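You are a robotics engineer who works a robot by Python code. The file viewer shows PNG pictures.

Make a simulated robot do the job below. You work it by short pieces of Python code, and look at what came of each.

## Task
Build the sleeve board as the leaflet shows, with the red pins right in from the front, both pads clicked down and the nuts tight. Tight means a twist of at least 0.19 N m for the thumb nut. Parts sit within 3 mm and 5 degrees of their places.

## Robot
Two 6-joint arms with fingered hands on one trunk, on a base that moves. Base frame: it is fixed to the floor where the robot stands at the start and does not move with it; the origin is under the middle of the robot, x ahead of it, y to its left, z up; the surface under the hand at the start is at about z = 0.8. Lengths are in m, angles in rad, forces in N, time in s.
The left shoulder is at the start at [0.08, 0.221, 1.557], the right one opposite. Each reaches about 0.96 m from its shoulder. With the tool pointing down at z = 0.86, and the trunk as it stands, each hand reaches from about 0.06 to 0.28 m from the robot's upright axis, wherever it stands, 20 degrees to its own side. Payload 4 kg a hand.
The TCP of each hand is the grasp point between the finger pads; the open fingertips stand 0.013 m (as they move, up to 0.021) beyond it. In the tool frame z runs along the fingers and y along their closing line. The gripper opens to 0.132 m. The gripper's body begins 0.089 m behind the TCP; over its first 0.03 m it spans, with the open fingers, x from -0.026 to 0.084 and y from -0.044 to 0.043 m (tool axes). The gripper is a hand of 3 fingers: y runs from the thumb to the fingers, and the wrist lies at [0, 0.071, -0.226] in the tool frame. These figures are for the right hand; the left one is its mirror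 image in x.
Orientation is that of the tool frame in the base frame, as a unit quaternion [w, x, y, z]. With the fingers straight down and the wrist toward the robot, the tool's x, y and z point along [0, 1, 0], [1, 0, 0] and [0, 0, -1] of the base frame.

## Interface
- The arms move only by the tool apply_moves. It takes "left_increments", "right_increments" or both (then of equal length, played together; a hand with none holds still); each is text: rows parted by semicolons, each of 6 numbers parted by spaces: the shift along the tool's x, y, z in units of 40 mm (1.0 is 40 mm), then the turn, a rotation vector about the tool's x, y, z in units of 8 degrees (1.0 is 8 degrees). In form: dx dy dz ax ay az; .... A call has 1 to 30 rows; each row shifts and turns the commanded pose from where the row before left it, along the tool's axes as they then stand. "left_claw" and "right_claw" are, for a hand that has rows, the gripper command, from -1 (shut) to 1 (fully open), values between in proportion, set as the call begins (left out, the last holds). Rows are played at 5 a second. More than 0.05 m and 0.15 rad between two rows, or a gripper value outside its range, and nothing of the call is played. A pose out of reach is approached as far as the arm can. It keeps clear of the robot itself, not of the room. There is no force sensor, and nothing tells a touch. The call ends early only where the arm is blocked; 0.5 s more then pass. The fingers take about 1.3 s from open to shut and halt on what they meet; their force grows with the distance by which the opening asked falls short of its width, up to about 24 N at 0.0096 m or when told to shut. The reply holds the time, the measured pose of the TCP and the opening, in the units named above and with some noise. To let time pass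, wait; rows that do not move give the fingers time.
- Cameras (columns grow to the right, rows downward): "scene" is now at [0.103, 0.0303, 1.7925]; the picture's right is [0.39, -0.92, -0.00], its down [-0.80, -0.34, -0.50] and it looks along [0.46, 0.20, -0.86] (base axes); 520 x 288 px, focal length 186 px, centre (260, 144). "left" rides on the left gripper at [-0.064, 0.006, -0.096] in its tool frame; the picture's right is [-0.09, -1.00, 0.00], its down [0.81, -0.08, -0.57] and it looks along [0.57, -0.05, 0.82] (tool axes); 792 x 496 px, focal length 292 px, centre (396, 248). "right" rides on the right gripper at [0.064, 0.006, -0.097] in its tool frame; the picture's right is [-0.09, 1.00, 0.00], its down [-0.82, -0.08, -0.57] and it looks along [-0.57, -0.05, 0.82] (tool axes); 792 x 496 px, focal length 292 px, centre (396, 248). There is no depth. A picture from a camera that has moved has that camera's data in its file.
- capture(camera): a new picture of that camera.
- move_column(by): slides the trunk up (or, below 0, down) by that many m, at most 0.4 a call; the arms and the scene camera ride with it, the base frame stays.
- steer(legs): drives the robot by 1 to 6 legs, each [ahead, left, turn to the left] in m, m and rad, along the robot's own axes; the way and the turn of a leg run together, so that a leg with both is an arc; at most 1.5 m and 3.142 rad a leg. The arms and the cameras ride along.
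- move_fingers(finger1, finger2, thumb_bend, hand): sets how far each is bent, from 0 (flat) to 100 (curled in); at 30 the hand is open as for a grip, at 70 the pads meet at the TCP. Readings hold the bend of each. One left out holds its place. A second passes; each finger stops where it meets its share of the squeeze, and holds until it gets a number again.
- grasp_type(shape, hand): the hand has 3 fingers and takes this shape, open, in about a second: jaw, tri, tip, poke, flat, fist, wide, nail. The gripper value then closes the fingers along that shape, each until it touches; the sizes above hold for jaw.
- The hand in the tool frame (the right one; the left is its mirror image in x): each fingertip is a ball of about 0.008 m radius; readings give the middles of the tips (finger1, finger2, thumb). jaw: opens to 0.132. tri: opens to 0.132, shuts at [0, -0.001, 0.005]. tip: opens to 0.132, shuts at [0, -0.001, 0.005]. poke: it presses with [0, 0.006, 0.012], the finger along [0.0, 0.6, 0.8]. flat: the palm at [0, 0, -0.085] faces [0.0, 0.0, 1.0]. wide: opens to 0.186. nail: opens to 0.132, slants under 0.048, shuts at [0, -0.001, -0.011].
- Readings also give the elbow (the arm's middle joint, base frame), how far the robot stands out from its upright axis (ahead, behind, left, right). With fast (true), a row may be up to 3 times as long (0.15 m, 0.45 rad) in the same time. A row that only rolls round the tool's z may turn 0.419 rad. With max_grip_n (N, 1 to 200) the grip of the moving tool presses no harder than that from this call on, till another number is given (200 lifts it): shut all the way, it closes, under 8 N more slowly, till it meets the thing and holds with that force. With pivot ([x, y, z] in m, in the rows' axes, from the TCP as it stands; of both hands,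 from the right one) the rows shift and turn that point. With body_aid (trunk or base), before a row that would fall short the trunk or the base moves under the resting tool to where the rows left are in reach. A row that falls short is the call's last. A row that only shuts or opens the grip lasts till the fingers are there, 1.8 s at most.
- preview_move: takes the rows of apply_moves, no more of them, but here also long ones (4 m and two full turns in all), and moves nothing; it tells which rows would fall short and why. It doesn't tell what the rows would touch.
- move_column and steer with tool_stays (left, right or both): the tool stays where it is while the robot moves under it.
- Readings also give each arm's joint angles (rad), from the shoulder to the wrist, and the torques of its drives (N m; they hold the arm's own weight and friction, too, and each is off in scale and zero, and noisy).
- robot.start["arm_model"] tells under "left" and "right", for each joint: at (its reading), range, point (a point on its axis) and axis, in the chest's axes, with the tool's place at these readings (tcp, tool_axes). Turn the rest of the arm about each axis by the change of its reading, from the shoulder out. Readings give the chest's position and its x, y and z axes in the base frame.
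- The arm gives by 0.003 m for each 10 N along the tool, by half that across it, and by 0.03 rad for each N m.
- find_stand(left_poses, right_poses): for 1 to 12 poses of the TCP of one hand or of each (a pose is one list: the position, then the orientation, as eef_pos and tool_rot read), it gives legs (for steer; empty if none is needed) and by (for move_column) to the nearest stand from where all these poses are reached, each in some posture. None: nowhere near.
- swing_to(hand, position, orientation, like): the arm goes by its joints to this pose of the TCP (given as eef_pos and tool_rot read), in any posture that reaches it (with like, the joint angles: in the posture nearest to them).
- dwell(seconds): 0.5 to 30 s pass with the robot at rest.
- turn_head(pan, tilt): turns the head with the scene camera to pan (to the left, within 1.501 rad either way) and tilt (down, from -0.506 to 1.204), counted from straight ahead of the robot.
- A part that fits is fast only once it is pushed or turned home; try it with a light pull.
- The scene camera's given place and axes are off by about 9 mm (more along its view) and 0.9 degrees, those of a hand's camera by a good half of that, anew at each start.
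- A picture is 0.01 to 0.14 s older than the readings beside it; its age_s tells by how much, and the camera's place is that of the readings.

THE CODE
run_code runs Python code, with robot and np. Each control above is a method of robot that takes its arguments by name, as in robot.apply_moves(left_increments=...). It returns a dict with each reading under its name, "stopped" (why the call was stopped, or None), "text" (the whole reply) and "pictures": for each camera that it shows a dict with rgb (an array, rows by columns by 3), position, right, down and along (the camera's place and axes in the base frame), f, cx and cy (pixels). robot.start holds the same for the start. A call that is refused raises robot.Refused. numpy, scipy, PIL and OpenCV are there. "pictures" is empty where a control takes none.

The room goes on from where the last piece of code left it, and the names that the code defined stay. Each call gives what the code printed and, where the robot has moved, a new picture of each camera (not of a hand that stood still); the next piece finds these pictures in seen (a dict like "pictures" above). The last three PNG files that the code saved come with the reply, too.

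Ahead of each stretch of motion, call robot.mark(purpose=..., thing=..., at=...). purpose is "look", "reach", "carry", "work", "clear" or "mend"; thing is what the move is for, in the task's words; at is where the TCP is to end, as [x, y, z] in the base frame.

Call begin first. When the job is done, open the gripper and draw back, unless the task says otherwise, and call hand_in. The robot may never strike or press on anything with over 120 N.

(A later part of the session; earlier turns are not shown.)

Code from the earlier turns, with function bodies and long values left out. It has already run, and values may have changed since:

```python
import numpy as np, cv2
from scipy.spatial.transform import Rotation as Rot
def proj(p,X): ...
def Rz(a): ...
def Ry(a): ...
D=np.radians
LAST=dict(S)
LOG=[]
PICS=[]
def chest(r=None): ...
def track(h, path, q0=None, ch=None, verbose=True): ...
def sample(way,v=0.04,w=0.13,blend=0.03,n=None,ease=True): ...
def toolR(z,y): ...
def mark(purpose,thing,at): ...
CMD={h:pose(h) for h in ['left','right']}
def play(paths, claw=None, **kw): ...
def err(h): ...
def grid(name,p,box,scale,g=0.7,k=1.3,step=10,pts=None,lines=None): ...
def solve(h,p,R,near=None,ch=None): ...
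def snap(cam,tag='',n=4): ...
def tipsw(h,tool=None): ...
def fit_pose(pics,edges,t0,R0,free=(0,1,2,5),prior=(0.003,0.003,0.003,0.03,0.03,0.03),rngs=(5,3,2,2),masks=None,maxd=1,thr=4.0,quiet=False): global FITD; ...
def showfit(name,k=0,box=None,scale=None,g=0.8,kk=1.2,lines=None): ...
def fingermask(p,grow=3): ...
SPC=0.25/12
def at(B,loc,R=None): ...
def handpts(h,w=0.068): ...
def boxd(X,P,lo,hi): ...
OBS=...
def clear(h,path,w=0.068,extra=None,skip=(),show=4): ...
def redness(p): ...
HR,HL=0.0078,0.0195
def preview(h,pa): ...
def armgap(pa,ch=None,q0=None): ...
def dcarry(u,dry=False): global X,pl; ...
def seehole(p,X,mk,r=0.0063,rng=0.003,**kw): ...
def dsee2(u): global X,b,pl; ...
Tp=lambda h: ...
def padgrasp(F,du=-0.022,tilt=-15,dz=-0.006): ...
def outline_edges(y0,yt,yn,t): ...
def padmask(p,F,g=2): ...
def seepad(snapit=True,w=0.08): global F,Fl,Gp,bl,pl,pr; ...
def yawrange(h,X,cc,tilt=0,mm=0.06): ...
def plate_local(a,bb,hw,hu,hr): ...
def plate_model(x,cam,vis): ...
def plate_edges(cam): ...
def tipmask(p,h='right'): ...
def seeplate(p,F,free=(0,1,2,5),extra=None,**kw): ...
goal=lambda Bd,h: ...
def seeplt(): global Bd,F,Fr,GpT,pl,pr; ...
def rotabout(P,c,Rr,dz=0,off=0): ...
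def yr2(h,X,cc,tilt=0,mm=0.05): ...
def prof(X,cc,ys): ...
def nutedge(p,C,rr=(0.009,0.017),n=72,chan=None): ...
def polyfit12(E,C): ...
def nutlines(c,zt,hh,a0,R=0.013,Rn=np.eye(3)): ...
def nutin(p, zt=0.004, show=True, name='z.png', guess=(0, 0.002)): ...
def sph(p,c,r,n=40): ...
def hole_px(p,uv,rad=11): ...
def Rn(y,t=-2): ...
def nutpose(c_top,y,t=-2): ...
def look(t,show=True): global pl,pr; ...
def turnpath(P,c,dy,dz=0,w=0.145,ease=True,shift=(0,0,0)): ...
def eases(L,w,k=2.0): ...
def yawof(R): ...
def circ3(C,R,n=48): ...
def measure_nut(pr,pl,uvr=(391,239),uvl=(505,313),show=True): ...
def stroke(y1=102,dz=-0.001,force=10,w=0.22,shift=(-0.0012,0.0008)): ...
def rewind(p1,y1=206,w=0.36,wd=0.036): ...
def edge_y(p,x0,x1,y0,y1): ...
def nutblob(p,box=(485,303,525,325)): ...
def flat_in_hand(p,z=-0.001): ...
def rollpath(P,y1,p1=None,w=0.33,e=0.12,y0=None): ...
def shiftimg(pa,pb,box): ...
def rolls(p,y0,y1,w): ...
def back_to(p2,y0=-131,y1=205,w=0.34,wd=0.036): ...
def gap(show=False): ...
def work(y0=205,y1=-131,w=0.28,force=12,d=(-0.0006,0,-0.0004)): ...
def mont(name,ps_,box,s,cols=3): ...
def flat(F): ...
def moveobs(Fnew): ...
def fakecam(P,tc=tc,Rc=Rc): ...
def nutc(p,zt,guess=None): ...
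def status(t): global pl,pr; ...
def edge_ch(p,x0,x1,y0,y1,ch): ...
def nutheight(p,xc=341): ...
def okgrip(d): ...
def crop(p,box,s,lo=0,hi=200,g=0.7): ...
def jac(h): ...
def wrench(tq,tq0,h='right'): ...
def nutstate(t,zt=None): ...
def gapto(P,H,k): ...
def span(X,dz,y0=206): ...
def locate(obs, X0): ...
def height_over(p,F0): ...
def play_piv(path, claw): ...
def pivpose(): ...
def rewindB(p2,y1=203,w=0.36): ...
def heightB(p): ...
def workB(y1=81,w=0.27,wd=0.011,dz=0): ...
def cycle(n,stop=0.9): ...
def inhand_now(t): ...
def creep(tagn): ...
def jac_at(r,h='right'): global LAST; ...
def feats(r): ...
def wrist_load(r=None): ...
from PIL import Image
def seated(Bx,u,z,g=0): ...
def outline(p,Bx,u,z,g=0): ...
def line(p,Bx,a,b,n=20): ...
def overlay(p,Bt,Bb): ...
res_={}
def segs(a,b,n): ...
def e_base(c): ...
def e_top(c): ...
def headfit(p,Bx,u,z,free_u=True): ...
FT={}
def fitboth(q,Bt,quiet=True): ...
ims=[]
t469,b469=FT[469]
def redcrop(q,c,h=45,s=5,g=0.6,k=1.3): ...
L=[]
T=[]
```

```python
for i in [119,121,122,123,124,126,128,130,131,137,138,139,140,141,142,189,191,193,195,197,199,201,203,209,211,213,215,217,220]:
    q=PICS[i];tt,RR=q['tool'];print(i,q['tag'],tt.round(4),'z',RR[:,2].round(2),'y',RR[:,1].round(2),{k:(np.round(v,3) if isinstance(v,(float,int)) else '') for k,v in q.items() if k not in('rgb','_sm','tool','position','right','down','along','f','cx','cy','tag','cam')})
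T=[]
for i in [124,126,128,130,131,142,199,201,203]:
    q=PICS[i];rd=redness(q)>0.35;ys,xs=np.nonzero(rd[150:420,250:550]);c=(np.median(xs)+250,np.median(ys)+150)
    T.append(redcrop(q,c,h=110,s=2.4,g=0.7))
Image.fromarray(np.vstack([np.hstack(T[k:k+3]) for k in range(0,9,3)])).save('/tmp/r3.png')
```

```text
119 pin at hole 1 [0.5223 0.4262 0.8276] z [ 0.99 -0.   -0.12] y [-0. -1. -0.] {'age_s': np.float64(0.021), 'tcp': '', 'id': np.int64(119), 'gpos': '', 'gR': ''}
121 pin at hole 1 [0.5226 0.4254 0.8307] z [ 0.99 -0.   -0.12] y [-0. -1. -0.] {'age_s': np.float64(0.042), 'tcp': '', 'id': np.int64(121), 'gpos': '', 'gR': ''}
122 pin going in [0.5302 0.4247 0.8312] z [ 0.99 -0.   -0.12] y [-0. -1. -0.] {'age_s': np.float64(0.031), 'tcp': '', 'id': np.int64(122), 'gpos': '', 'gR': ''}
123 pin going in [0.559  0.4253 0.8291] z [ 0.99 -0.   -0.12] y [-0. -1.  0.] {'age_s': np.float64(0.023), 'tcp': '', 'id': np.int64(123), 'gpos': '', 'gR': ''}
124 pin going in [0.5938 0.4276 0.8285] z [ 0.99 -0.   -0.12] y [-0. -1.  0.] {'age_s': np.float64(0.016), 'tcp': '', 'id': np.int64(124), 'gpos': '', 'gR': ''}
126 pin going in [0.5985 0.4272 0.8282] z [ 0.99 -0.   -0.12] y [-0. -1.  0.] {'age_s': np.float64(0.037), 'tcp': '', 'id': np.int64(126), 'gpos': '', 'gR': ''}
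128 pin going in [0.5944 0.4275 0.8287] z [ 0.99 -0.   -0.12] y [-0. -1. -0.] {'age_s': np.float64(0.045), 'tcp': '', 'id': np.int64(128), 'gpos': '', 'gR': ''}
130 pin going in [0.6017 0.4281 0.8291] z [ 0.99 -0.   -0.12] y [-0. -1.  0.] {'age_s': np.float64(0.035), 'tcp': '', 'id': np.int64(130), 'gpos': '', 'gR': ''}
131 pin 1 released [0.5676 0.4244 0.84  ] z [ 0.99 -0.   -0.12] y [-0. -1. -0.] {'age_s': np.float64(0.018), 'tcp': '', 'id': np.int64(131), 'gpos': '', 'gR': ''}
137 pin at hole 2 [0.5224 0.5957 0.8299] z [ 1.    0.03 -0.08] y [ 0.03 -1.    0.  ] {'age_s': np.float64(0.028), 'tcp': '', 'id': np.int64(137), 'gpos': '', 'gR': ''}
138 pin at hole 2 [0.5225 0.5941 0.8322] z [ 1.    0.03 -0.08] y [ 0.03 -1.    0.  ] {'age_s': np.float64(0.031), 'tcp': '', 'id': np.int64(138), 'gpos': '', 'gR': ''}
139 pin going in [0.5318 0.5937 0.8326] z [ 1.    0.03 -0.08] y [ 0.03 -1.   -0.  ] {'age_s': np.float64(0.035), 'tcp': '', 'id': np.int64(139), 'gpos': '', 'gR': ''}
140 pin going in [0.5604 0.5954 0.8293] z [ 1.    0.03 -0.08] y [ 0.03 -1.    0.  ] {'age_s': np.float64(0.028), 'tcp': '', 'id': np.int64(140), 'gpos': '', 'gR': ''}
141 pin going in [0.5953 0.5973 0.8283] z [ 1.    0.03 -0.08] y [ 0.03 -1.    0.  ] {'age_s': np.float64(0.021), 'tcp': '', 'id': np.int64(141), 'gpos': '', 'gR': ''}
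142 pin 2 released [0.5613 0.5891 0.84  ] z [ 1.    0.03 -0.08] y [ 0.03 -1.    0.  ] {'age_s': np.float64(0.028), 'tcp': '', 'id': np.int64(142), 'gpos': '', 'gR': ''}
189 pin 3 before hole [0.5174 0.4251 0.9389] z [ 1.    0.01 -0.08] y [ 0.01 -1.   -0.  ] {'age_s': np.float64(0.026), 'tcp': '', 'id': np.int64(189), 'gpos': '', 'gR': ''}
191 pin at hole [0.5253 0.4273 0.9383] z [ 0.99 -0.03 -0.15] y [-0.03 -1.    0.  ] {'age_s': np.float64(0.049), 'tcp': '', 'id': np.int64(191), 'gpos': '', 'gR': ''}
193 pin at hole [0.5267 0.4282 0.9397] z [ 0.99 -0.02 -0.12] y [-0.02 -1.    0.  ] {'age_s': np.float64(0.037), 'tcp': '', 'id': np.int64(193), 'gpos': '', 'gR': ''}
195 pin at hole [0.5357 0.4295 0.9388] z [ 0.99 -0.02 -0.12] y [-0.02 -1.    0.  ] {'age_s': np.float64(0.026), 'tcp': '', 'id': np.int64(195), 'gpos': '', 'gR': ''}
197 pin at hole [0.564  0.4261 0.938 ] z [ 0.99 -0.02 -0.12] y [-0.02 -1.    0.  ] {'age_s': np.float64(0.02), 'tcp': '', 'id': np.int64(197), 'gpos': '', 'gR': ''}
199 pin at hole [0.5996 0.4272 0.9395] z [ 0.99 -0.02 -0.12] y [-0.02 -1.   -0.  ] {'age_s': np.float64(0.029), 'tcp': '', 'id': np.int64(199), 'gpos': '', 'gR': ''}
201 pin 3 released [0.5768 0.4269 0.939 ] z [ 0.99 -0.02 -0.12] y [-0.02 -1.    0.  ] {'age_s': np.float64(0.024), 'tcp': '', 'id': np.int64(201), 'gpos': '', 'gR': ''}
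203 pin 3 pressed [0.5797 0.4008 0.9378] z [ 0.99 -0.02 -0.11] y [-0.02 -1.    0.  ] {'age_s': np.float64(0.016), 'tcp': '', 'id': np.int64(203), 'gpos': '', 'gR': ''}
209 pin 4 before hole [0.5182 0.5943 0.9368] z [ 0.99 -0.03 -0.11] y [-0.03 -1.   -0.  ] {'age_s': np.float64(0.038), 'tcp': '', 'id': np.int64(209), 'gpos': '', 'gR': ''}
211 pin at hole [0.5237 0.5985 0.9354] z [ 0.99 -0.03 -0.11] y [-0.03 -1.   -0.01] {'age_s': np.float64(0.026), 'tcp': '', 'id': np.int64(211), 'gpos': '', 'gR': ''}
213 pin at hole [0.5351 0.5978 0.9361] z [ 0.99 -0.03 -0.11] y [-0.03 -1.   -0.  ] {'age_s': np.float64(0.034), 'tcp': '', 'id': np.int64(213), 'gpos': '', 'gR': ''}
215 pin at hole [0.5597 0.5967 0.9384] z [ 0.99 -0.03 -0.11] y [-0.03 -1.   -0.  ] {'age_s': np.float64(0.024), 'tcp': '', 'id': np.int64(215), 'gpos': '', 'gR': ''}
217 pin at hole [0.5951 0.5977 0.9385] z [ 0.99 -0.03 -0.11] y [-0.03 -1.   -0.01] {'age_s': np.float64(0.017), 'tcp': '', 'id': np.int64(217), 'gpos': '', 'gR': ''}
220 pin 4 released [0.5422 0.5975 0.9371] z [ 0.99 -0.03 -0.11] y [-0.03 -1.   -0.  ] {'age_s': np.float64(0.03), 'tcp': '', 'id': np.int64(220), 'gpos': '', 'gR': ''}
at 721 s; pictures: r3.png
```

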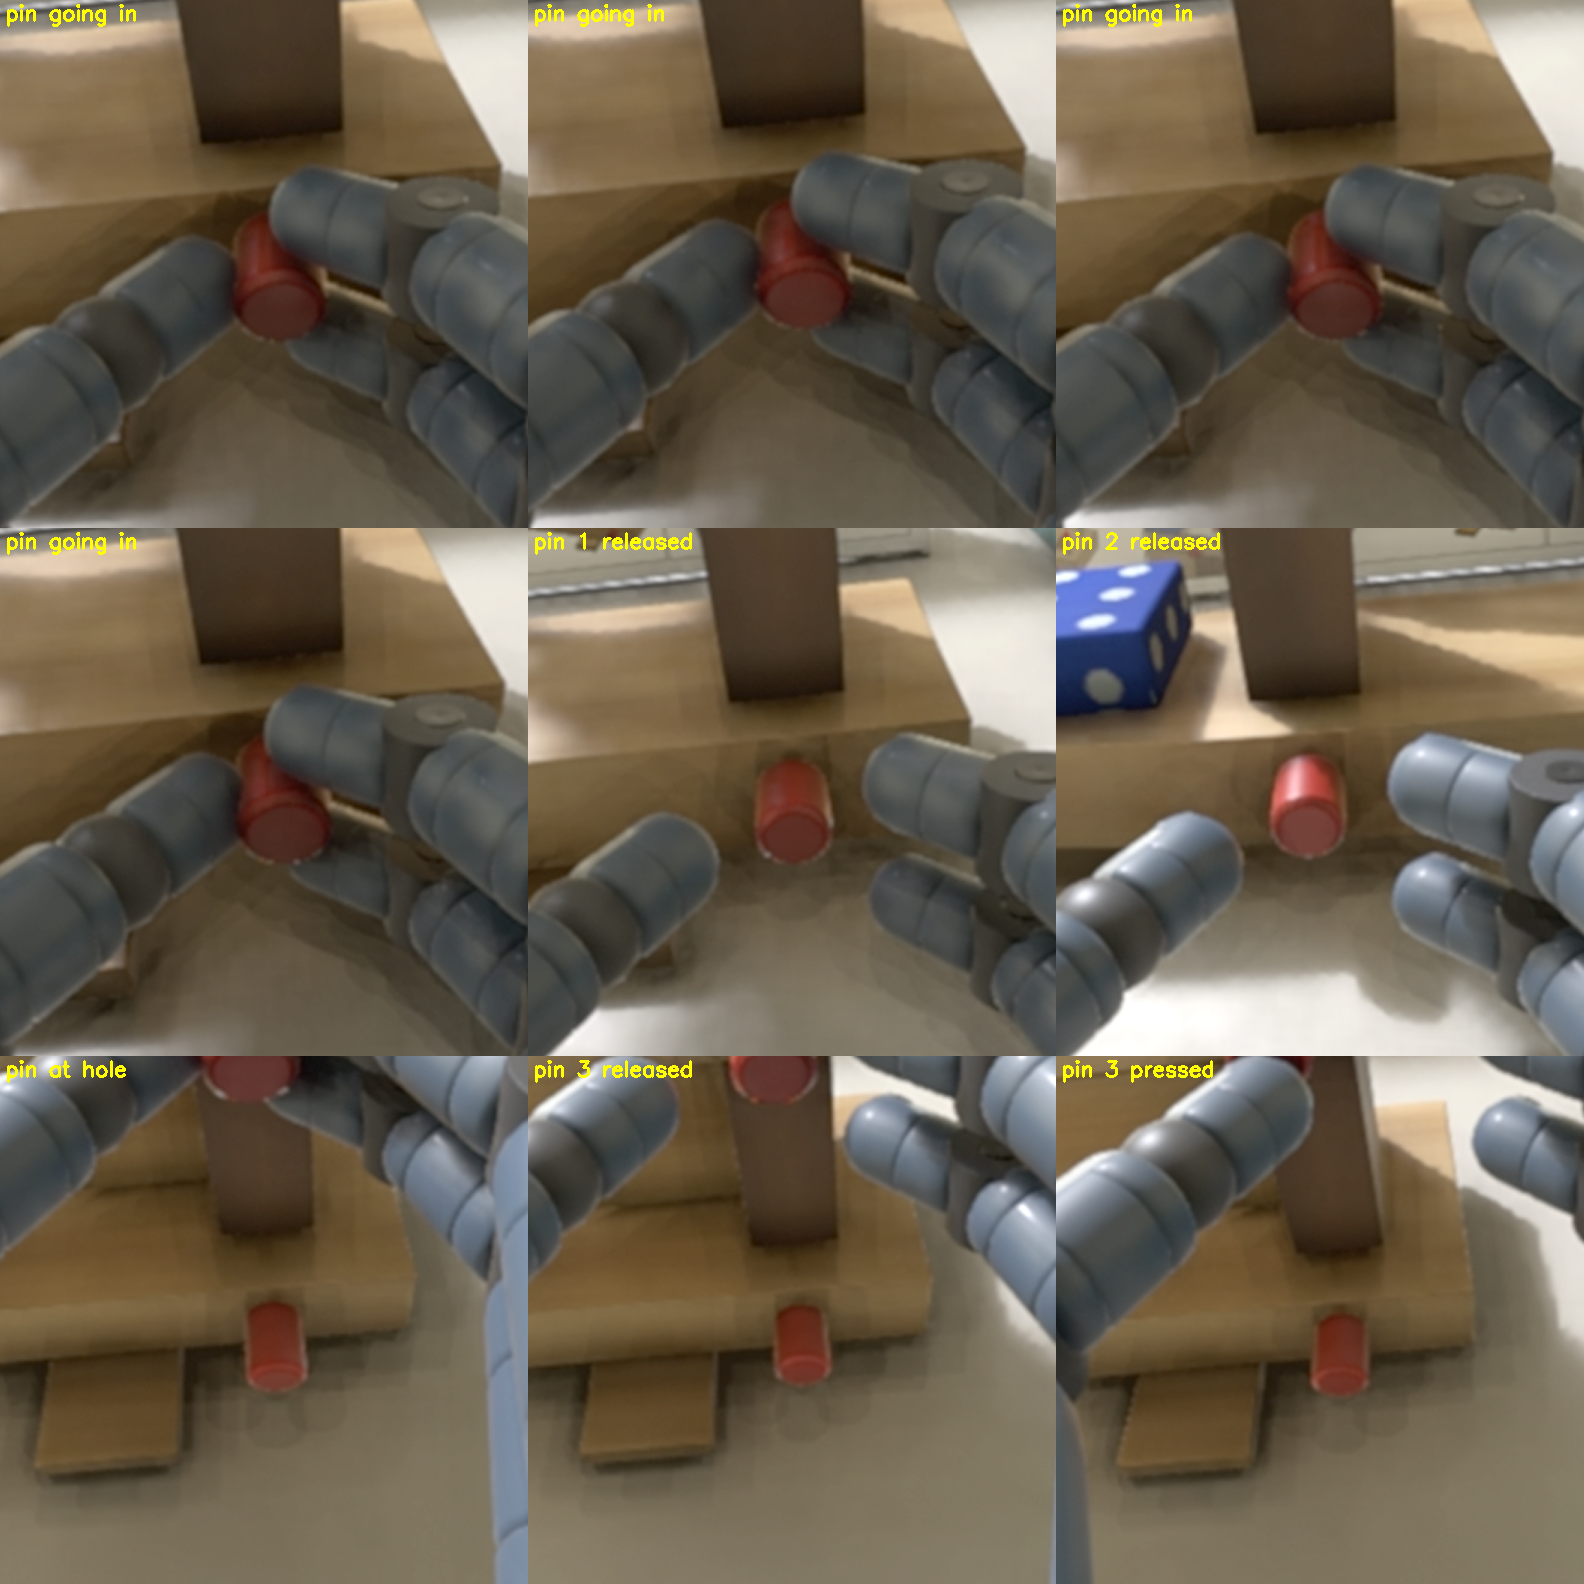

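```python
for h in ('left','right'):
    t_,R_=CMD[h];print(h,t_.round(4),'x',R_[:,0].round(2),'y',R_[:,1].round(2),'z',R_[:,2].round(2),LAST[h+'_joint angles'],LAST[h+'_fingertips'],LAST[h+'_bend'],LAST[h+'_grip_width'])
print(chest()[0]); print(list(OBS.keys()))
for k in ('table','tray'): print(k,OBS[k][0][0],OBS[k][1:])
print({k:v for k,v in LAST.items() if k!='text'})
```

```text
left [0.515 0.585 1.045] x [-0.12 -0.97  0.22] y [-0.99  0.12 -0.  ] z [-0.03 -0.22 -0.97] [0.429, -0.225, 0.0, 2.306, 0.506, -1.538, 2.789] [[-0.0123, 0.0672, 0.0051], [0.0123, 0.0672, 0.0046], [0.0005, -0.0696, 0.0038]] [34.0, 34.0, 35.0] 0.1175
right [0.53  0.3   1.035] x [-0.34 -0.94 -0.  ] y [-0.94  0.34  0.  ] z [ 0.  0. -1.] [-0.735, -0.012, 0.0, 2.1, -0.609, -1.688, -2.251] [[0.0116, 0.0301, 0.004], [-0.0124, 0.0299, 0.0049], [-0.0006, -0.0313, 0.0037]] [57.0, 57.0, 56.0] 0.046
[0.126  0.3065 1.5062]
['table', 'tray', 'leaflet', 'base', 'spad', 'f1', 'f2', 'post0', 'ten0', 'post1', 'ten1', 'h0', 'h1', 'top', 'studs', 'panel', 'h2', 'h3', 'bpad', 'rack', 'rrim', 'peg']
table [0. 0. 0.] ((0.503, -0.28, 0.74), (1.2, 0.76, 0.8))
tray [0. 0. 0.] ((0.52, -0.245, 0.8), (0.93, 0.295, 0.822))
{'stopped': None, 'clock': 720.9, 'left_eef_pos': [0.337, 0.7008, 1.0444], 'left_tool_rot': [0.072, 0.753, -0.649, 0.084], 'left_grip_width': 0.1175, 'left_shape': 'jaw', 'left_bend': [34.0, 34.0, 35.0], 'left_fingertips': [[-0.0123, 0.0672, 0.0051], [0.0123, 0.0672, 0.0046], [0.0005, -0.0696, 0.0038]], 'left_joint angles': [0.429, -0.225, 0.0, 2.306, 0.506, -1.538, 2.789], 'left_joint torques': [-0.28, 6.6, -1.54, 6.34, 0.26, 0.24, 0.04], 'left_elbow': [0.0173, 0.5304, 1.1311], 'right_eef_pos': [0.4319, 0.4304, 1.0395], 'right_tool_rot': [0.0, -0.681, 0.732, 0.002], 'right_grip_width': 0.046, 'right_shape':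 'jaw', 'right_bend': [57.0, 57.0, 56.0], 'right_fingertips': [[0.0116, 0.0301, 0.004], [-0.0124, 0.0299, 0.0049], [-0.0006, -0.0313, 0.0037]], 'right_joint angles': [-0.735, -0.012, 0.0, 2.1, -0.609, -1.688, -2.251], 'right_joint torques': [1.74, 10.42, -0.16, 9.7, -0.73, 0.56, 0.32], 'right_elbow': [0.1927, 0.1658, 1.1294], 'trunk travel left (down, up)': [-0.758, 0.082], 'robot x, y, heading': [0.0366, 0.3241, 0.278], 'stands out': [0.477, 0.29, 0.393, 0.321], 'chest position': [0.039, 0.3291, 1.5062], 'chest axes': [[0.9612, 0.2759, -0.0013], [-0.2759, 0.9612, -0.0006], [0.0011, 0.0009, 1.0]], 'head pan, tilt': [0.403, 1.042], 'pictures': {'scene': {'position': array([0.103 , 0.0303, 1.7925]), 'right': array([ 0.3931, -0.9195, -0.0005]), 'down': array([-0.7953, -0.3398, -0.502 ]), 'along': array([ 0.4615,  0.1977, -0.8648]), 'f': 185.5, 'cx': 260.0, 'cy': 144.0, 'age_s': 0.021, 'rgb': array([[[222, 216, 181],
        [222, 215, 180],
        [223, 216, 182],
        ...,
        [167, 159, 124],
        [168, 159, 124],
        [169, 160, 125]],

       [[223, 217, 182],
        [223, 217, 181],
        [223, 217, 182],
        ...,
        [167, 159, 123],
        [167, 158, 122],
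        [169, 160, 124]],

       [[224, 217, 183],
        [223, 217, 182],
        [223, 217, 181],
        ...,
        [167, 158, 122],
        [168, 159, 123],
        [168, 159, 124]],

       ...,

       [[182, 224, 141],
        [184, 225, 142],
        [184, 225, 142],
        ...,
        [118, 111,  85],
        [119, 111,  86],
        [117, 110,  84]],

       [[180, 223, 140],
        [182, 224, 141],
        [182, 225, 141],
        ...,
        [117, 110,  85],
        [116, 109,  84],
        [116, 110,  84]],

       [[174, 217, 134],
        [178, 221, 138],
        [176, 220, 137],
        ...,
        [117, 110,  85],
        [116, 109,  84],
        [117, 110,  84]]], shape=(288, 520, 3), dtype=uint8)}, 'right': {'position': array([0.5717, 0.1133, 1.083 ]), 'right': array([ 0.9957, -0.0928, -0.001 ]), 'down': array([-0.0753, -0.814 ,  0.576 ]), 'along': array([-0.0542, -0.5734, -0.8175]), 'f': 291.7, 'cx': 396.0, 'cy': 248.0, 'age_s': 0.031, 'rgb': array([[[149, 143, 140],
        [149, 144, 139],
        [148, 143, 137],
        ...,
        [173, 143,  99],
        [175, 144, 101],
        [174, 143, 100]],

       [[148, 143, 139],
        [147, 143, 138],
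        [148, 144, 138],
        ...,
        [173, 143,  99],
        [172, 142,  99],
        [174, 144, 101]],

       [[148, 143, 139],
        [148, 144, 139],
        [147, 143, 138],
        ...,
        [173, 142,  98],
        [173, 143,  99],
        [173, 143, 100]],

       ...,

       [[125, 114,  79],
        [125, 114,  79],
        [125, 113,  79],
        ...,
        [192, 182, 148],
        [192, 182, 148],
        [193, 183, 149]],

       [[126, 115,  80],
        [125, 114,  79],
        [125, 114,  80],
        ...,
        [194, 184, 149],
        [192, 183, 148],
        [193, 185, 149]],

       [[124, 114,  79],
        [125, 115,  79],
        [125, 115,  79],
        ...,
        [194, 184, 149],
        [195, 185, 150],
        [194, 185, 149]]], shape=(496, 792, 3), dtype=uint8)}, 'left': {'position': array([0.5655, 0.1585, 1.073 ]), 'right': array([-0.8745, -0.0931, -0.4762]), 'down': array([-0.3416,  0.815 ,  0.468 ]), 'along': array([ 0.3445,  0.5719, -0.7444]), 'f': 291.7, 'cx': 396.0, 'cy': 248.0, 'age_s': 0.031, 'rgb': array([[[141, 111,  72],
        [130, 102,  63],
        [122,  99,  64],
        ...,
        [139, 130, 117],
        [143, 134, 121],
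        [148, 139, 125]],

       [[142, 113,  72],
        [137, 109,  70],
        [120,  97,  63],
        ...,
        [138, 128, 116],
        [140, 130, 118],
        [140, 131, 118]],

       [[143, 114,  73],
        [136, 108,  71],
        [115,  93,  60],
        ...,
        [142, 132, 120],
        [144, 134, 121],
        [143, 133, 121]],

       ...,

       [[ 66,  62,  48],
        [ 66,  61,  47],
        [ 66,  61,  47],
        ...,
        [161, 153, 142],
        [161, 153, 143],
        [161, 152, 143]],

       [[ 65,  61,  47],
        [ 65,  61,  47],
        [ 67,  62,  48],
        ...,
        [161, 152, 142],
        [161, 153, 143],
        [161, 152, 142]],

       [[ 66,  61,  48],
        [ 67,  62,  49],
        [ 68,  63,  50],
        ...,
        [160, 150, 141],
        [160, 151, 141],
        [162, 153, 143]]], shape=(496, 792, 3), dtype=uint8)}}, 'arm_model': {'left': {'at': [0.0, 0.25866, 0.0, 1.47166, 0.0, -1.92632, 0.0], 'range': [[-1.8675, 1.8675], [-1.15192, 2.16421], [0.0, 0.0], [0.03491, 2.56563], [-2.86234, 2.86234], [-2.00713, 2.00713], [-3.00197, 3.00197]], 'point': [[0.075, 0.2195, 0.1042], [0.0753, 0.2196, 0.0005], [0.1044, 0.2197, -0.1081], [0.2089, 0.2199, -0.3519], [0.3231, 0.2199, -0.3716], [0.5526, 0.2199, -0.334], [0.5392, 0.2199, -0.4027]], 'axis': [[-0.003, -0.0008, 1.0], [0.0, -1.0, -0.0008], [0.0, 0.0, 0.0], [0.0, -1.0, -0.0008], [-0.9868, 0.0001, -0.1619], [0.0, -1.0, -0.0008], [0.1918, -0.0008, 0.9814]], 'slides': [False, False, False, False, False, False, False], 'tcp': [0.5999, 0.2201, -0.5656], 'tool_axes': [[0.0, 1.0, 0.0008], [0.8751, -0.0004, 0.4839], [0.4839, 0.0007, -0.8751]]}, 'right': {'at': [-0.45623, 0.75765, 0.0, 0.63827, 0.3187, -2.01935, 0.50213], 'range': [[-1.8675, 1.8675], [-1.15192, 2.16421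], [0.0, 0.0], [0.03491, 2.56563], [-2.86234, 2.86234], [-2.00713, 2.00713], [-3.00197, 3.00197]], 'point': [[0.075, -0.2221, 0.1038], [0.0753, -0.222, 0.0002], [0.1449, -0.1879, -0.0813], [0.3321, -0.0962, -0.2453], [0.4231, -0.0516, -0.3014], [0.6288, 0.0493, -0.3411], [0.5841, 0.0494, -0.395]], 'axis': [[0.003, 0.0008, -1.0], [0.4405, -0.8977, 0.0006], [0.0, 0.0, 0.0], [0.4405, -0.8977, 0.0006], [0.8846, 0.4339, -0.171], [0.3703, -0.8763, -0.3081], [-0.639, 0.0004, -0.7692]], 'slides': [False, False, False, False, False, False, False], 'tcp': [0.5592, 0.0495, -0.5671], 'tool_axes': [[-0.0001, 1.0, 0.0006], [1.0, 0.0001, 0.0049], [0.0049, 0.0006, -1.0]]}}, "left joints allow a turn about the tool's z of": [0.873, -0.175], "right joints allow a turn about the tool's z of": [0.524, -0.698]}
at 721 s; pictures: none, as the robot has not moved
```

```python
TH=np.array([-0.0006,-0.0313,0.0037])
Hh=handpts('right',0.046)
thumb_idx=[10,11]
Bt,Bb=t469,b469
endU=seated(Bt,0,-0.0126,0.002);endL=seated(Bb,0,-0.012,0.003);dw=Bb[1][:,0]
print(endU,endL,dw)
def presspose(end,R,gap=0.0): return (end-dw*(0.008+gap)-R@TH,R)
def clr(P,skip):
    X=P[0]+Hh[:,:3]@P[1].T;m=(9,None)
    for k,(F,lo,hi) in OBS.items():
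        d=boxd(X,F,lo,hi)-Hh[:,3]
        if k==skip: d[thumb_idx]=9
        else: d[10]=9 if k in('base','top') else d[10]
        if d.min()<m[0]: m=(d.min(),k,int(d.argmin()))
    return m
R0=CMD['right'][1];q0=np.array(LAST['right_joint angles']);out_=[]
for az in range(-30,61,15):
  for th in range(20,81,10):
    for b_ in range(-90,121,15):
        R=Rz(D(az))@Ry(D(-th))@Rz(D(b_))@toolR([0,0,-1],[-1,0,0])
        PU,PL=presspose(endU,R),presspose(endL,R)
        cu,cl_=clr(PU,'h2'),clr(PL,'h0')
        if min(cu[0],cl_[0])<0.010: continue
        su,sl=solve('right',*PU),solve('right',*PL)
        if su is None or sl is None: continue
        out_.append((np.degrees(Rot.from_matrix(R@R0.T).magnitude()).round(),az,th,b_,round(su[1],2),round(sl[1],2),np.abs(su[0]-q0).max().round(2),round(cu[0]*1e3),cu[1:],round(cl_[0]*1e3),cl_[1:]))
out_.sort()
for o in [o for o in out_ if min(o[4],o[5])>0.08][:30]: print(o)
```

```text
[0.5991 0.4344 0.9375] [0.5969 0.4356 0.8291] [0.9984 0.0562 0.    ]
(np.float64(22.0), 60, 20, -90, np.float64(0.68), np.float64(0.92), np.float64(0.7), 17, ('h2', 12), 15, ('table', 0))
(np.float64(32.0), 45, 20, -90, np.float64(0.49), np.float64(0.73), np.float64(0.94), 19, ('h2', 12), 15, ('table', 0))
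(np.float64(32.0), 60, 30, -90, np.float64(0.84), np.float64(0.98), np.float64(0.82), 17, ('h2', 12), 13, ('table', 0))
(np.float64(39.0), 45, 30, -90, np.float64(0.63), np.float64(0.85), np.float64(1.09), 19, ('h2', 12), 13, ('table', 0))
(np.float64(41.0), 60, 40, -90, np.float64(0.86), np.float64(0.99), np.float64(0.99), 17, ('h2', 12), 11, ('table', 0))
(np.float64(45.0), 30, 20, -90, np.float64(0.32), np.float64(0.56), np.float64(1.17), 20, ('h2', 12), 15, ('table', 0))
(np.float64(47.0), 45, 40, -90, np.float64(0.77), np.float64(0.89), np.float64(1.27), 20, ('h2', 12), 11, ('table', 0))
(np.float64(50.0), 30, 30, -90, np.float64(0.42), np.float64(0.64), np.float64(1.32), 21, ('h2', 12), 13, ('table', 0))
(np.float64(56.0), 30, 40, -90, np.float64(0.52), np.float64(0.71), np.float64(1.49), 23, ('h2', 12), 11, ('table', 0))
(np.float64(58.0), 15, 20, -90, np.float64(0.16), np.float64(0.44), np.float64(1.4), 22, ('h2', 12), 14, ('f1', 5))
(np.float64(62.0), 15, 30, -90, np.float64(0.23), np.float64(0.48), np.float64(1.53), 23, ('top', 5), 13, ('table', 0))
(np.float64(67.0), 15, 40, -90, np.float64(0.3), np.float64(0.52), np.float64(1.69), 24, ('top', 5), 11, ('table', 0))
(np.float64(88.0), -30, 40, 90, np.float64(0.37), np.float64(0.13), np.float64(3.1), 24, ('h2', 12), 12, ('table', 5))
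(np.float64(92.0), -30, 50, 90, np.float64(0.63), np.float64(0.37), np.float64(2.84), 25, ('h2', 12), 11, ('table', 5))
(np.float64(99.0), -15, 30, 90, np.float64(0.51), np.float64(0.45), np.float64(4.75), 24, ('h2', 12), 12, ('h2', 20))
(np.float64(101.0), -30, 40, 105, np.float64(0.35), np.float64(0.14), np.float64(4.9), 24, ('h2', 12), 15, ('h2', 20))
(np.float64(101.0), -15, 40, 90, np.float64(0.38), np.float64(0.12), np.float64(4.87), 26, ('h2', 12), 12, ('table', 5))
(np.float64(104.0), -30, 50, 105, np.float64(0.23), np.float64(0.6), np.float64(5.03), 26, ('h2', 12), 20, ('table', 10))
(np.float64(113.0), -30, 70, 105, np.float64(0.72), np.float64(0.33), np.float64(2.6), 29, ('h2', 12), 20, ('f1', 11))
(np.float64(115.0), -15, 40, 105, np.float64(0.78), np.float64(0.72), np.float64(4.47), 24, ('top', 0), 12, ('h2', 20))
(np.float64(115.0), 0, 40, 90, np.float64(0.83), np.float64(1.07), np.float64(4.28), 22, ('top', 0), 12, ('table', 5))
(np.float64(117.0), -30, 50, 120, np.float64(0.6), np.float64(0.39), np.float64(4.66), 27, ('h2', 12), 20, ('table', 10))
(np.float64(117.0), -15, 50, 105, np.float64(0.65), np.float64(0.39), np.float64(4.6), 27, ('top', 0), 20, ('table', 10))
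(np.float64(117.0), 0, 50, 90, np.float64(0.87), np.float64(0.75), np.float64(4.37), 23, ('top', 0), 11, ('table', 5))
(np.float64(120.0), -30, 60, 120, np.float64(0.48), np.float64(0.15), np.float64(4.77), 28, ('h2', 12), 20, ('table', 10))
(np.float64(120.0), -15, 60, 105, np.float64(0.45), np.float64(0.82), np.float64(4.8), 30, ('h2', 12), 20, ('table', 10))
(np.float64(124.0), -30, 70, 120, np.float64(0.34), np.float64(0.73), np.float64(4.91), 29, ('h2', 12), 19, ('f1', 11))
(np.float64(124.0), -15, 70, 105, np.float64(0.18), np.float64(0.21), np.float64(5.07), 31, ('h2', 12), 20, ('table', 10))
(np.float64(128.0), -30, 80, 120, np.float64(0.2), np.float64(0.16), np.float64(5.06), 30, ('h2', 12), 17, ('table', 12))
(np.float64(128.0), -15, 80, 105, np.float64(0.75), np.float64(0.52), np.float64(2.33), 32, ('h2', 12), 19, ('table', 12))
at 721 s; pictures: none, as the robot has not moved
```

```python
RP=Rz(D(30))@Ry(D(-40))@Rz(D(-90))@toolR([0,0,-1],[-1,0,0])
PU=presspose(endU,RP,0.010);PL=presspose(endL,RP,0.010)
via=presspose(endU+[0,-0.015,0.015],RP,0.04)
pa=sample([CMD['right'],via,PU],0.035,0.12,0.03)
track('right',pa);clear('right',[CMD['right']]+pa,w=0.046);armgap({'right':pa,'left':[CMD['left']]*len(pa)})
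pb=sample([PU,PL],0.03,0.12);track('right',pb,q0=track('right',pa,verbose=False)[-1][0]);clear('right',[PU]+pb,w=0.046)
preview('right',pa)
print(PU[0],PL[0])
```

```text
right n 11 unreach 0 min margin 0.35 max jump 0.18 end [-1.06  0.09  0.    1.53 -0.94 -1.51 -0.75]
clear [('h2', 10, 11.0, 10), ('top', 31, 11.0, 10), ('bpad', 42, 11.0, 10), ('post0', 50, 11.0, 10)]
arm gap mm [174 164 151 136 120 104  88  73  59  58  62]
right n 6 unreach 0 min margin 0.52 max jump 0.10 end [-1.07  0.16  0.    1.1  -0.99 -1.31 -0.46]
clear [('h2', 10, 0.0, 10), ('table', 11, 6.0, 0), ('h0', 14, 5.5, 10), ('f1', 25, 6.0, 10)]
11 every row is in reach
right fingertips at the last pose, as now bent (base frame): [[0.395, 0.609, 0.932], [0.408, 0.622, 0.948], [0.445, 0.572, 0.941]]
[0.5631 0.4591 0.94  ] [0.5608 0.4602 0.8316]
at 721 s; pictures: scene
```

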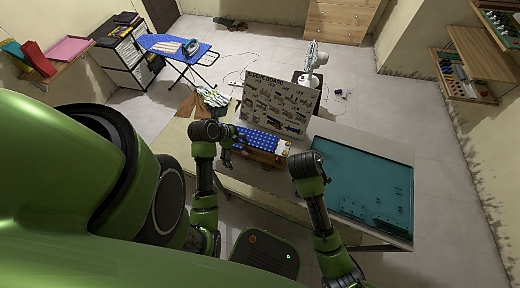

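```python
p_before=snap('left','pins before',8)
mark('mend','red pins',presspose(endU,RP,-0.002)[0])
r=play({'right':pa});err('right')
pr=snap('right','mend U0',4);pl=snap('left','mend U0',6)
print('thumb (right cam tool)',tipsw('right',pr['tool'])[2],'reading',tipsw('right')[2],'aim',endU-dw*0.018)
tb=tipsw('right',pr['tool'])[2]
a=grid(None,pl,(420,170,560,320),6,step=20,pts=proj(pl,[tb,endU]))
c=proj(pr,endU);b=grid(None,pr,np.round((c[0]-70,c[1]-75,c[0]+70,c[1]+75)),6,step=20,pts=proj(pr,[tb,endU,endU-dw*0.018]))
Image.fromarray(np.hstack([a,b[:a.shape[0]]])).save('/tmp/m.png')
```

```text
right at [0.5651 0.4564 0.9438] meas-cmd mm [ 2.  -2.7  3.8] deg [-0.36  0.08  0.14] w 0.046 q [-1.065, 0.079, 0.0, 1.553, -0.939, -1.522, -0.768]
thumb (right cam tool) [0.5832 0.4305 0.9417] reading [0.5832 0.4307 0.9415] aim [0.5812 0.4334 0.9375]
at 724 s; pictures: scene, right, m.png
```

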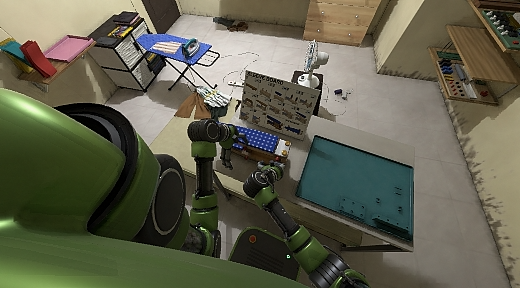

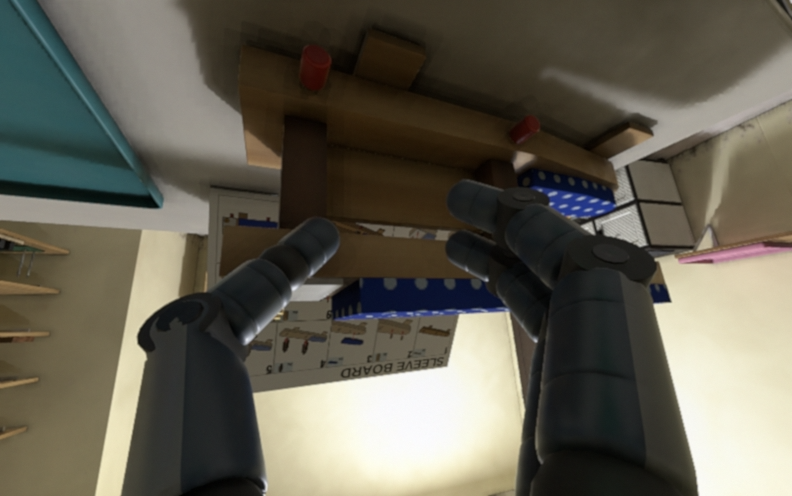

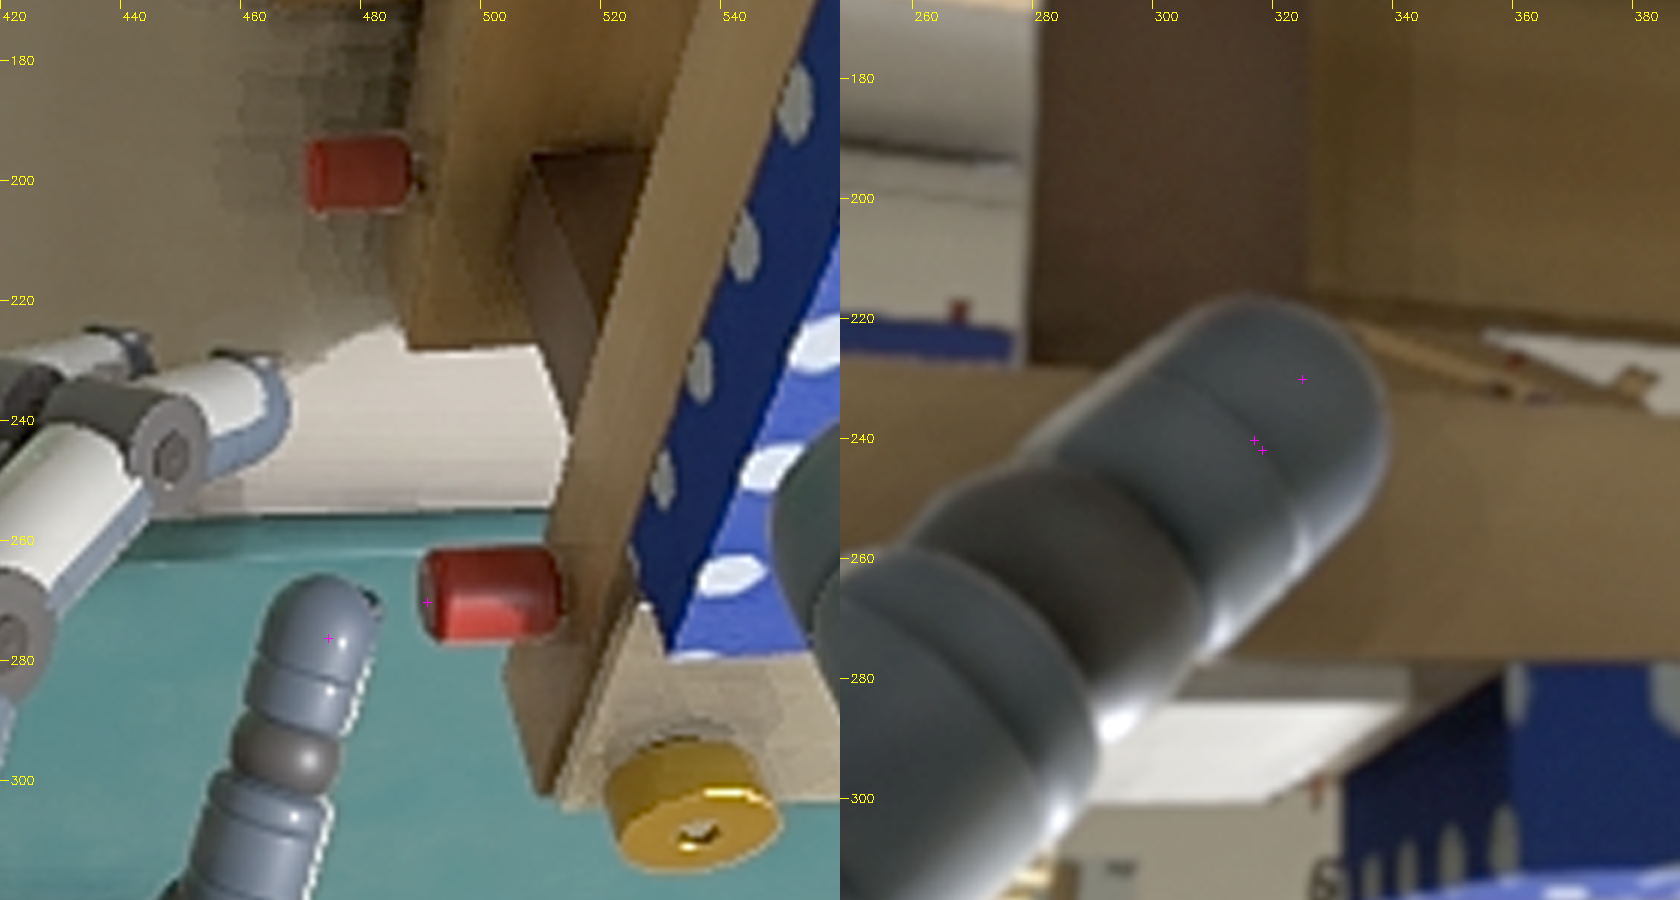

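```python
def e_asm(c):
    z=0.109
    return (segs([-0.045,-0.04,0],[-0.045,0.2,0],50)+segs([-0.045,-0.04,0],[0.045,-0.04,0],25)+segs([-0.045,-0.04,0],[-0.045,-0.04,-0.03],12)
     +segs([-0.045,-0.04,z],[-0.045,0.16,z],50)+segs([-0.045,-0.04,z-0.025],[-0.045,0.16,z-0.025],50)+segs([-0.045,-0.04,z],[-0.045,-0.04,z-0.025],20)
     +segs([-0.028,-0.014,0],[-0.028,-0.014,0.07],25)+segs([-0.028,0.014,0],[-0.028,0.014,0.07],25))
mk=(cv2.dilate((redness(pr)>0.3).astype(np.uint8),np.ones((7,7),np.uint8))>0)|fingermask(pr)
bR=fit_pose([pr],e_asm,*b469,free=(0,1,2,5),prior=(0.003,0.004,0.003,1,1,0.01),masks=[mk],thr=1.5,rngs=(8,5,3,2,2))
showfit('/tmp/f.png',box=(200,20,560,320),lines=[outline(pr,bR,0,-0.012),outline(pr,bR,0,-0.012,0.003),outline(pr,bR,0,0.109-0.0126,0.002)])
print('thumb in base frame',(bR[1].T@(tipsw('right',pr['tool'])[2]-bR[0])-[-0.045-HL,0,0.109-0.0126])*1e3)
print(headfit(pr,bR,0,-0.012))
```

```text
fit d mm [ 1.74 -3.99 -0.27] deg [0.   0.   0.71] n 208 inl 143 med 0.42 sd [0.52 0.14 0.27 3.07]
thumb in base frame [-18.4915   0.8599   4.407 ]
(array([-4.6,  1.4]), 63, np.float64(0.44))
at 724 s; pictures: f.png
```

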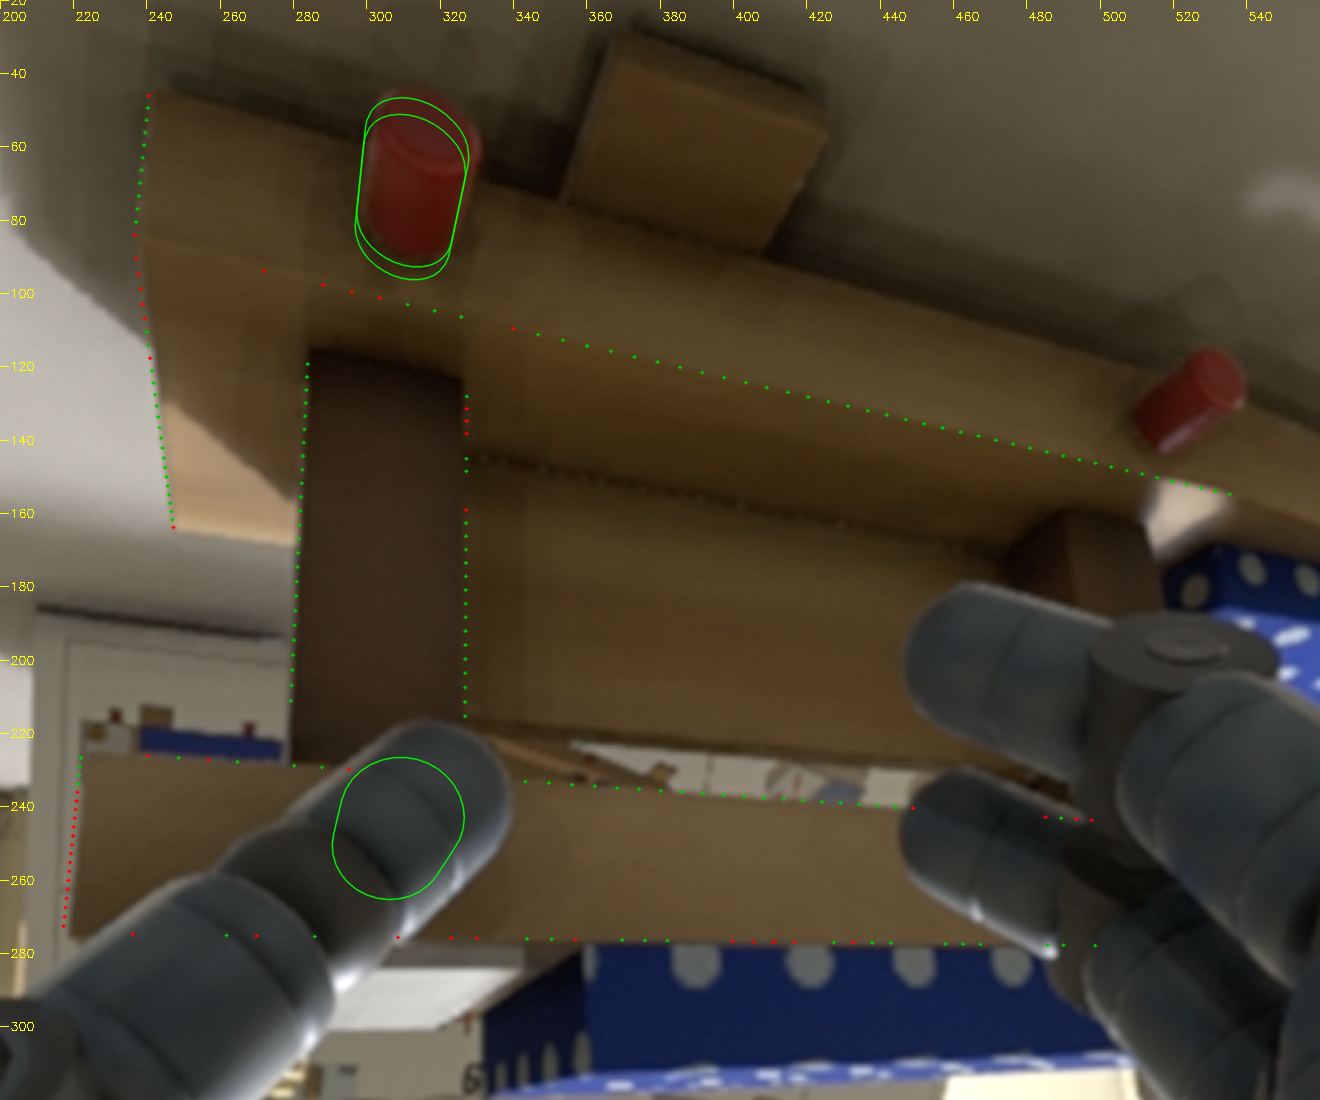

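```python
Rb=bR[1];c0=CMD['right']
pa=[(c0[0]+Rb@np.array(x),c0[1]) for x in ([0.003,-0.0003,-0.002],[0.006,-0.0005,-0.003],[0.008,-0.0005,-0.003],[0.0097,-0.0005,-0.003],[0.011,-0.0005,-0.003])]
r=play({'right':pa});err('right')
pr=snap('right','mend U1',4);pl=snap('left','mend U1',6)
def cmpv(ps_,box=(460,180,545,315),s=6.5,name='/tmp/m.png'):
    Image.fromarray(np.hstack([grid(None,q,box,s,step=10) for q in ps_])).save(name)
cmpv([p_before,pl],s=8)
print('thumb',(bR[1].T@(tipsw('right',pr['tool'])[2]-bR[0])-[-0.045-HL,0,0.109-0.0126])*1e3,LAST['right_bend'])
```

```text
right at [0.5747 0.4584 0.9398] meas-cmd mm [ 0.6 -1.   2.8] deg [-0.34  0.24  0.01] w 0.0435 q [-1.044, 0.096, 0.0, 1.522, -0.937, -1.499, -0.77]
thumb [-10.2678   2.7298   0.2371] [57.0, 57.0, 57.0]
at 725 s; pictures: scene, right, m.png
```

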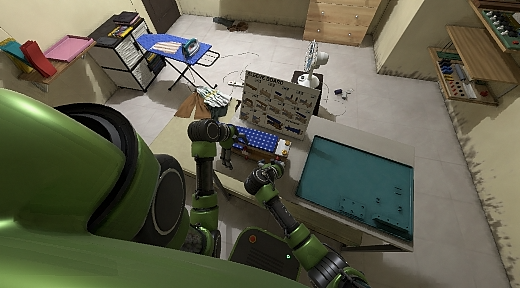

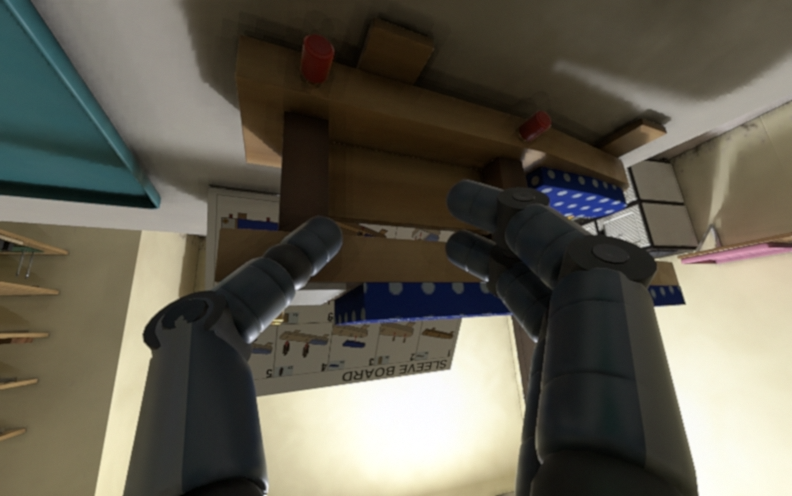

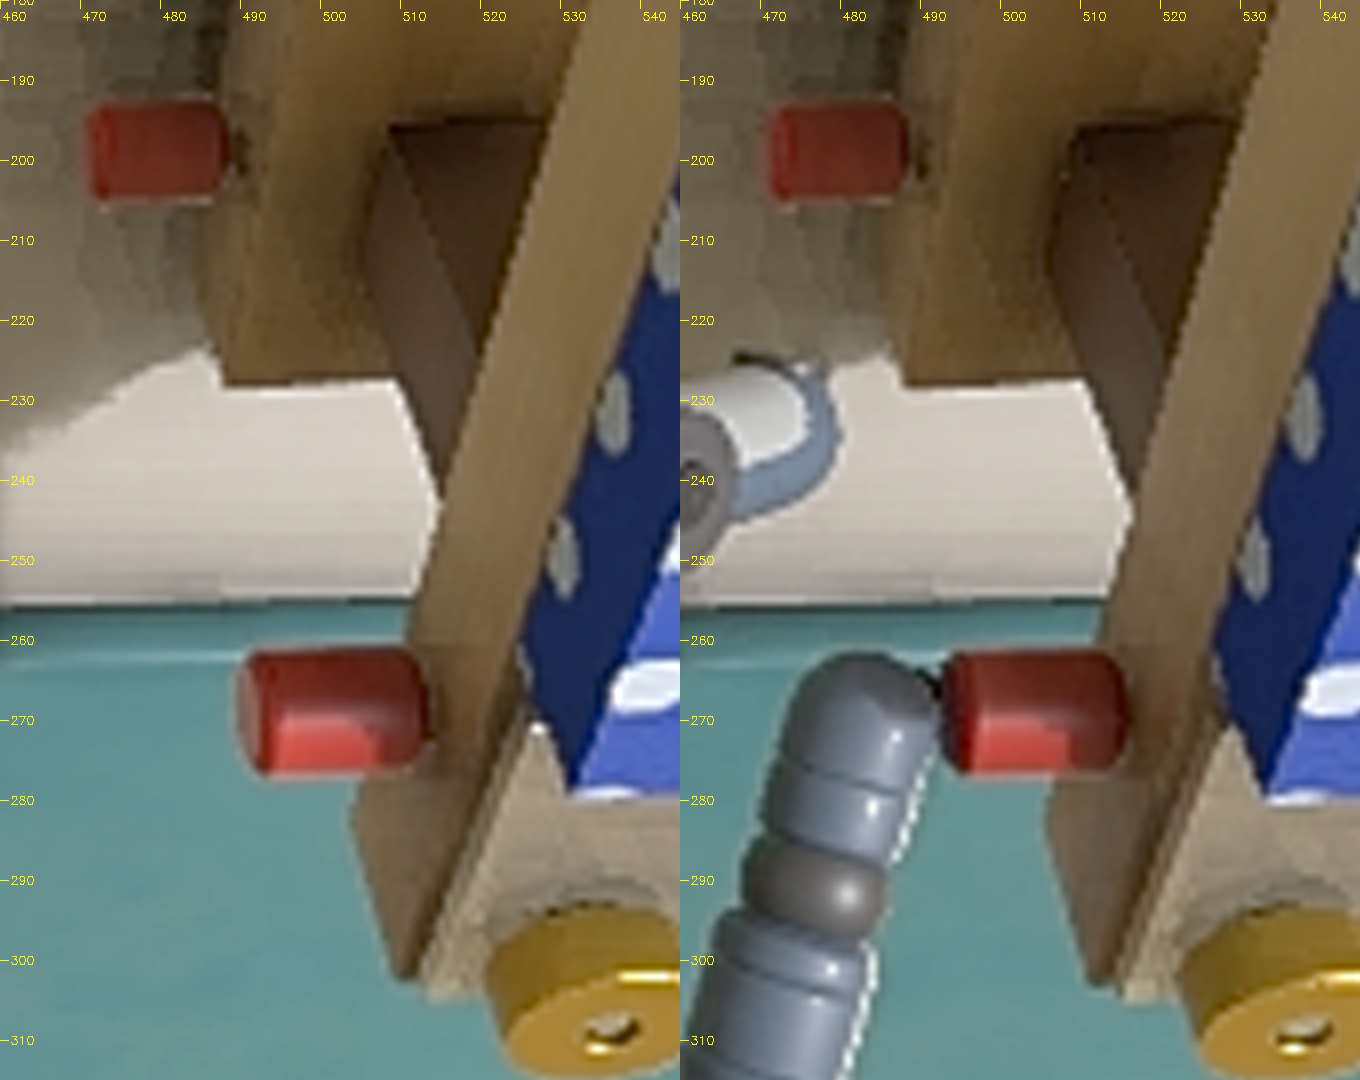

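```python
def report(q,Bt0,show=None):
    t,b=fitboth(q,Bt0)
    print(q['tag'],'top',(t[0]*1e3).round(1),np.degrees(Rot.from_matrix(t[1]).as_rotvec()[2]).round(2),'base',(b[0]*1e3).round(1),np.degrees(Rot.from_matrix(b[1]).as_rotvec()[2]).round(2))
    for nm,Bx,z in (('top',t,-0.0126),('base',b,-0.012)):
        for u in (0,0.17): print('  ',nm,u,headfit(q,Bx,u,z))
    return t,b
tb0=report(p_before,t469);tb1=report(pl,t469)
Image.fromarray(np.hstack([grid(None,q,(475,245,540,310),12,step=10,lines=overlay(q,*tb)) for q,tb in((p_before,tb0),(pl,tb1))])).save('/tmp/m.png')
print([np.round(l['right_joint torques'],2).tolist() for l in LOG[-2:]])
```

```text
pins before top [665.5 438.8 950.1] 3.72 base [664.3 439.4 841.1] 3.22
   top 0 (array([-3. ,  1.6]), 32, np.float64(0.4))
   top 0.17 (array([-1.8, -0.8]), 73, np.float64(0.41))
   base 0 (array([-3.2, -0.1]), 29, np.float64(0.51))
   base 0.17 (array([-0.4, -1.6]), 49, np.float64(0.53))
mend U1 top [666.9 439.1 950.1] 4.13 base [664.1 439.3 841.1] 3.16
   top 0 (array([0.7, 1.7]), 34, np.float64(0.45))
   top 0.17 (array([-1.9, -1. ]), 72, np.float64(0.61))
   base 0 (array([-3.7, -0.1]), 29, np.float64(0.52))
   base 0.17 (array([-0.2, -1.7]), 50, np.float64(0.59))
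[[2.32, 13.05, 0.19, 11.17, -1.0, 0.5, 0.39], [2.17, 15.66, -0.01, 10.55, -1.57, 0.58, 0.57]]
at 725 s; pictures: m.png
```

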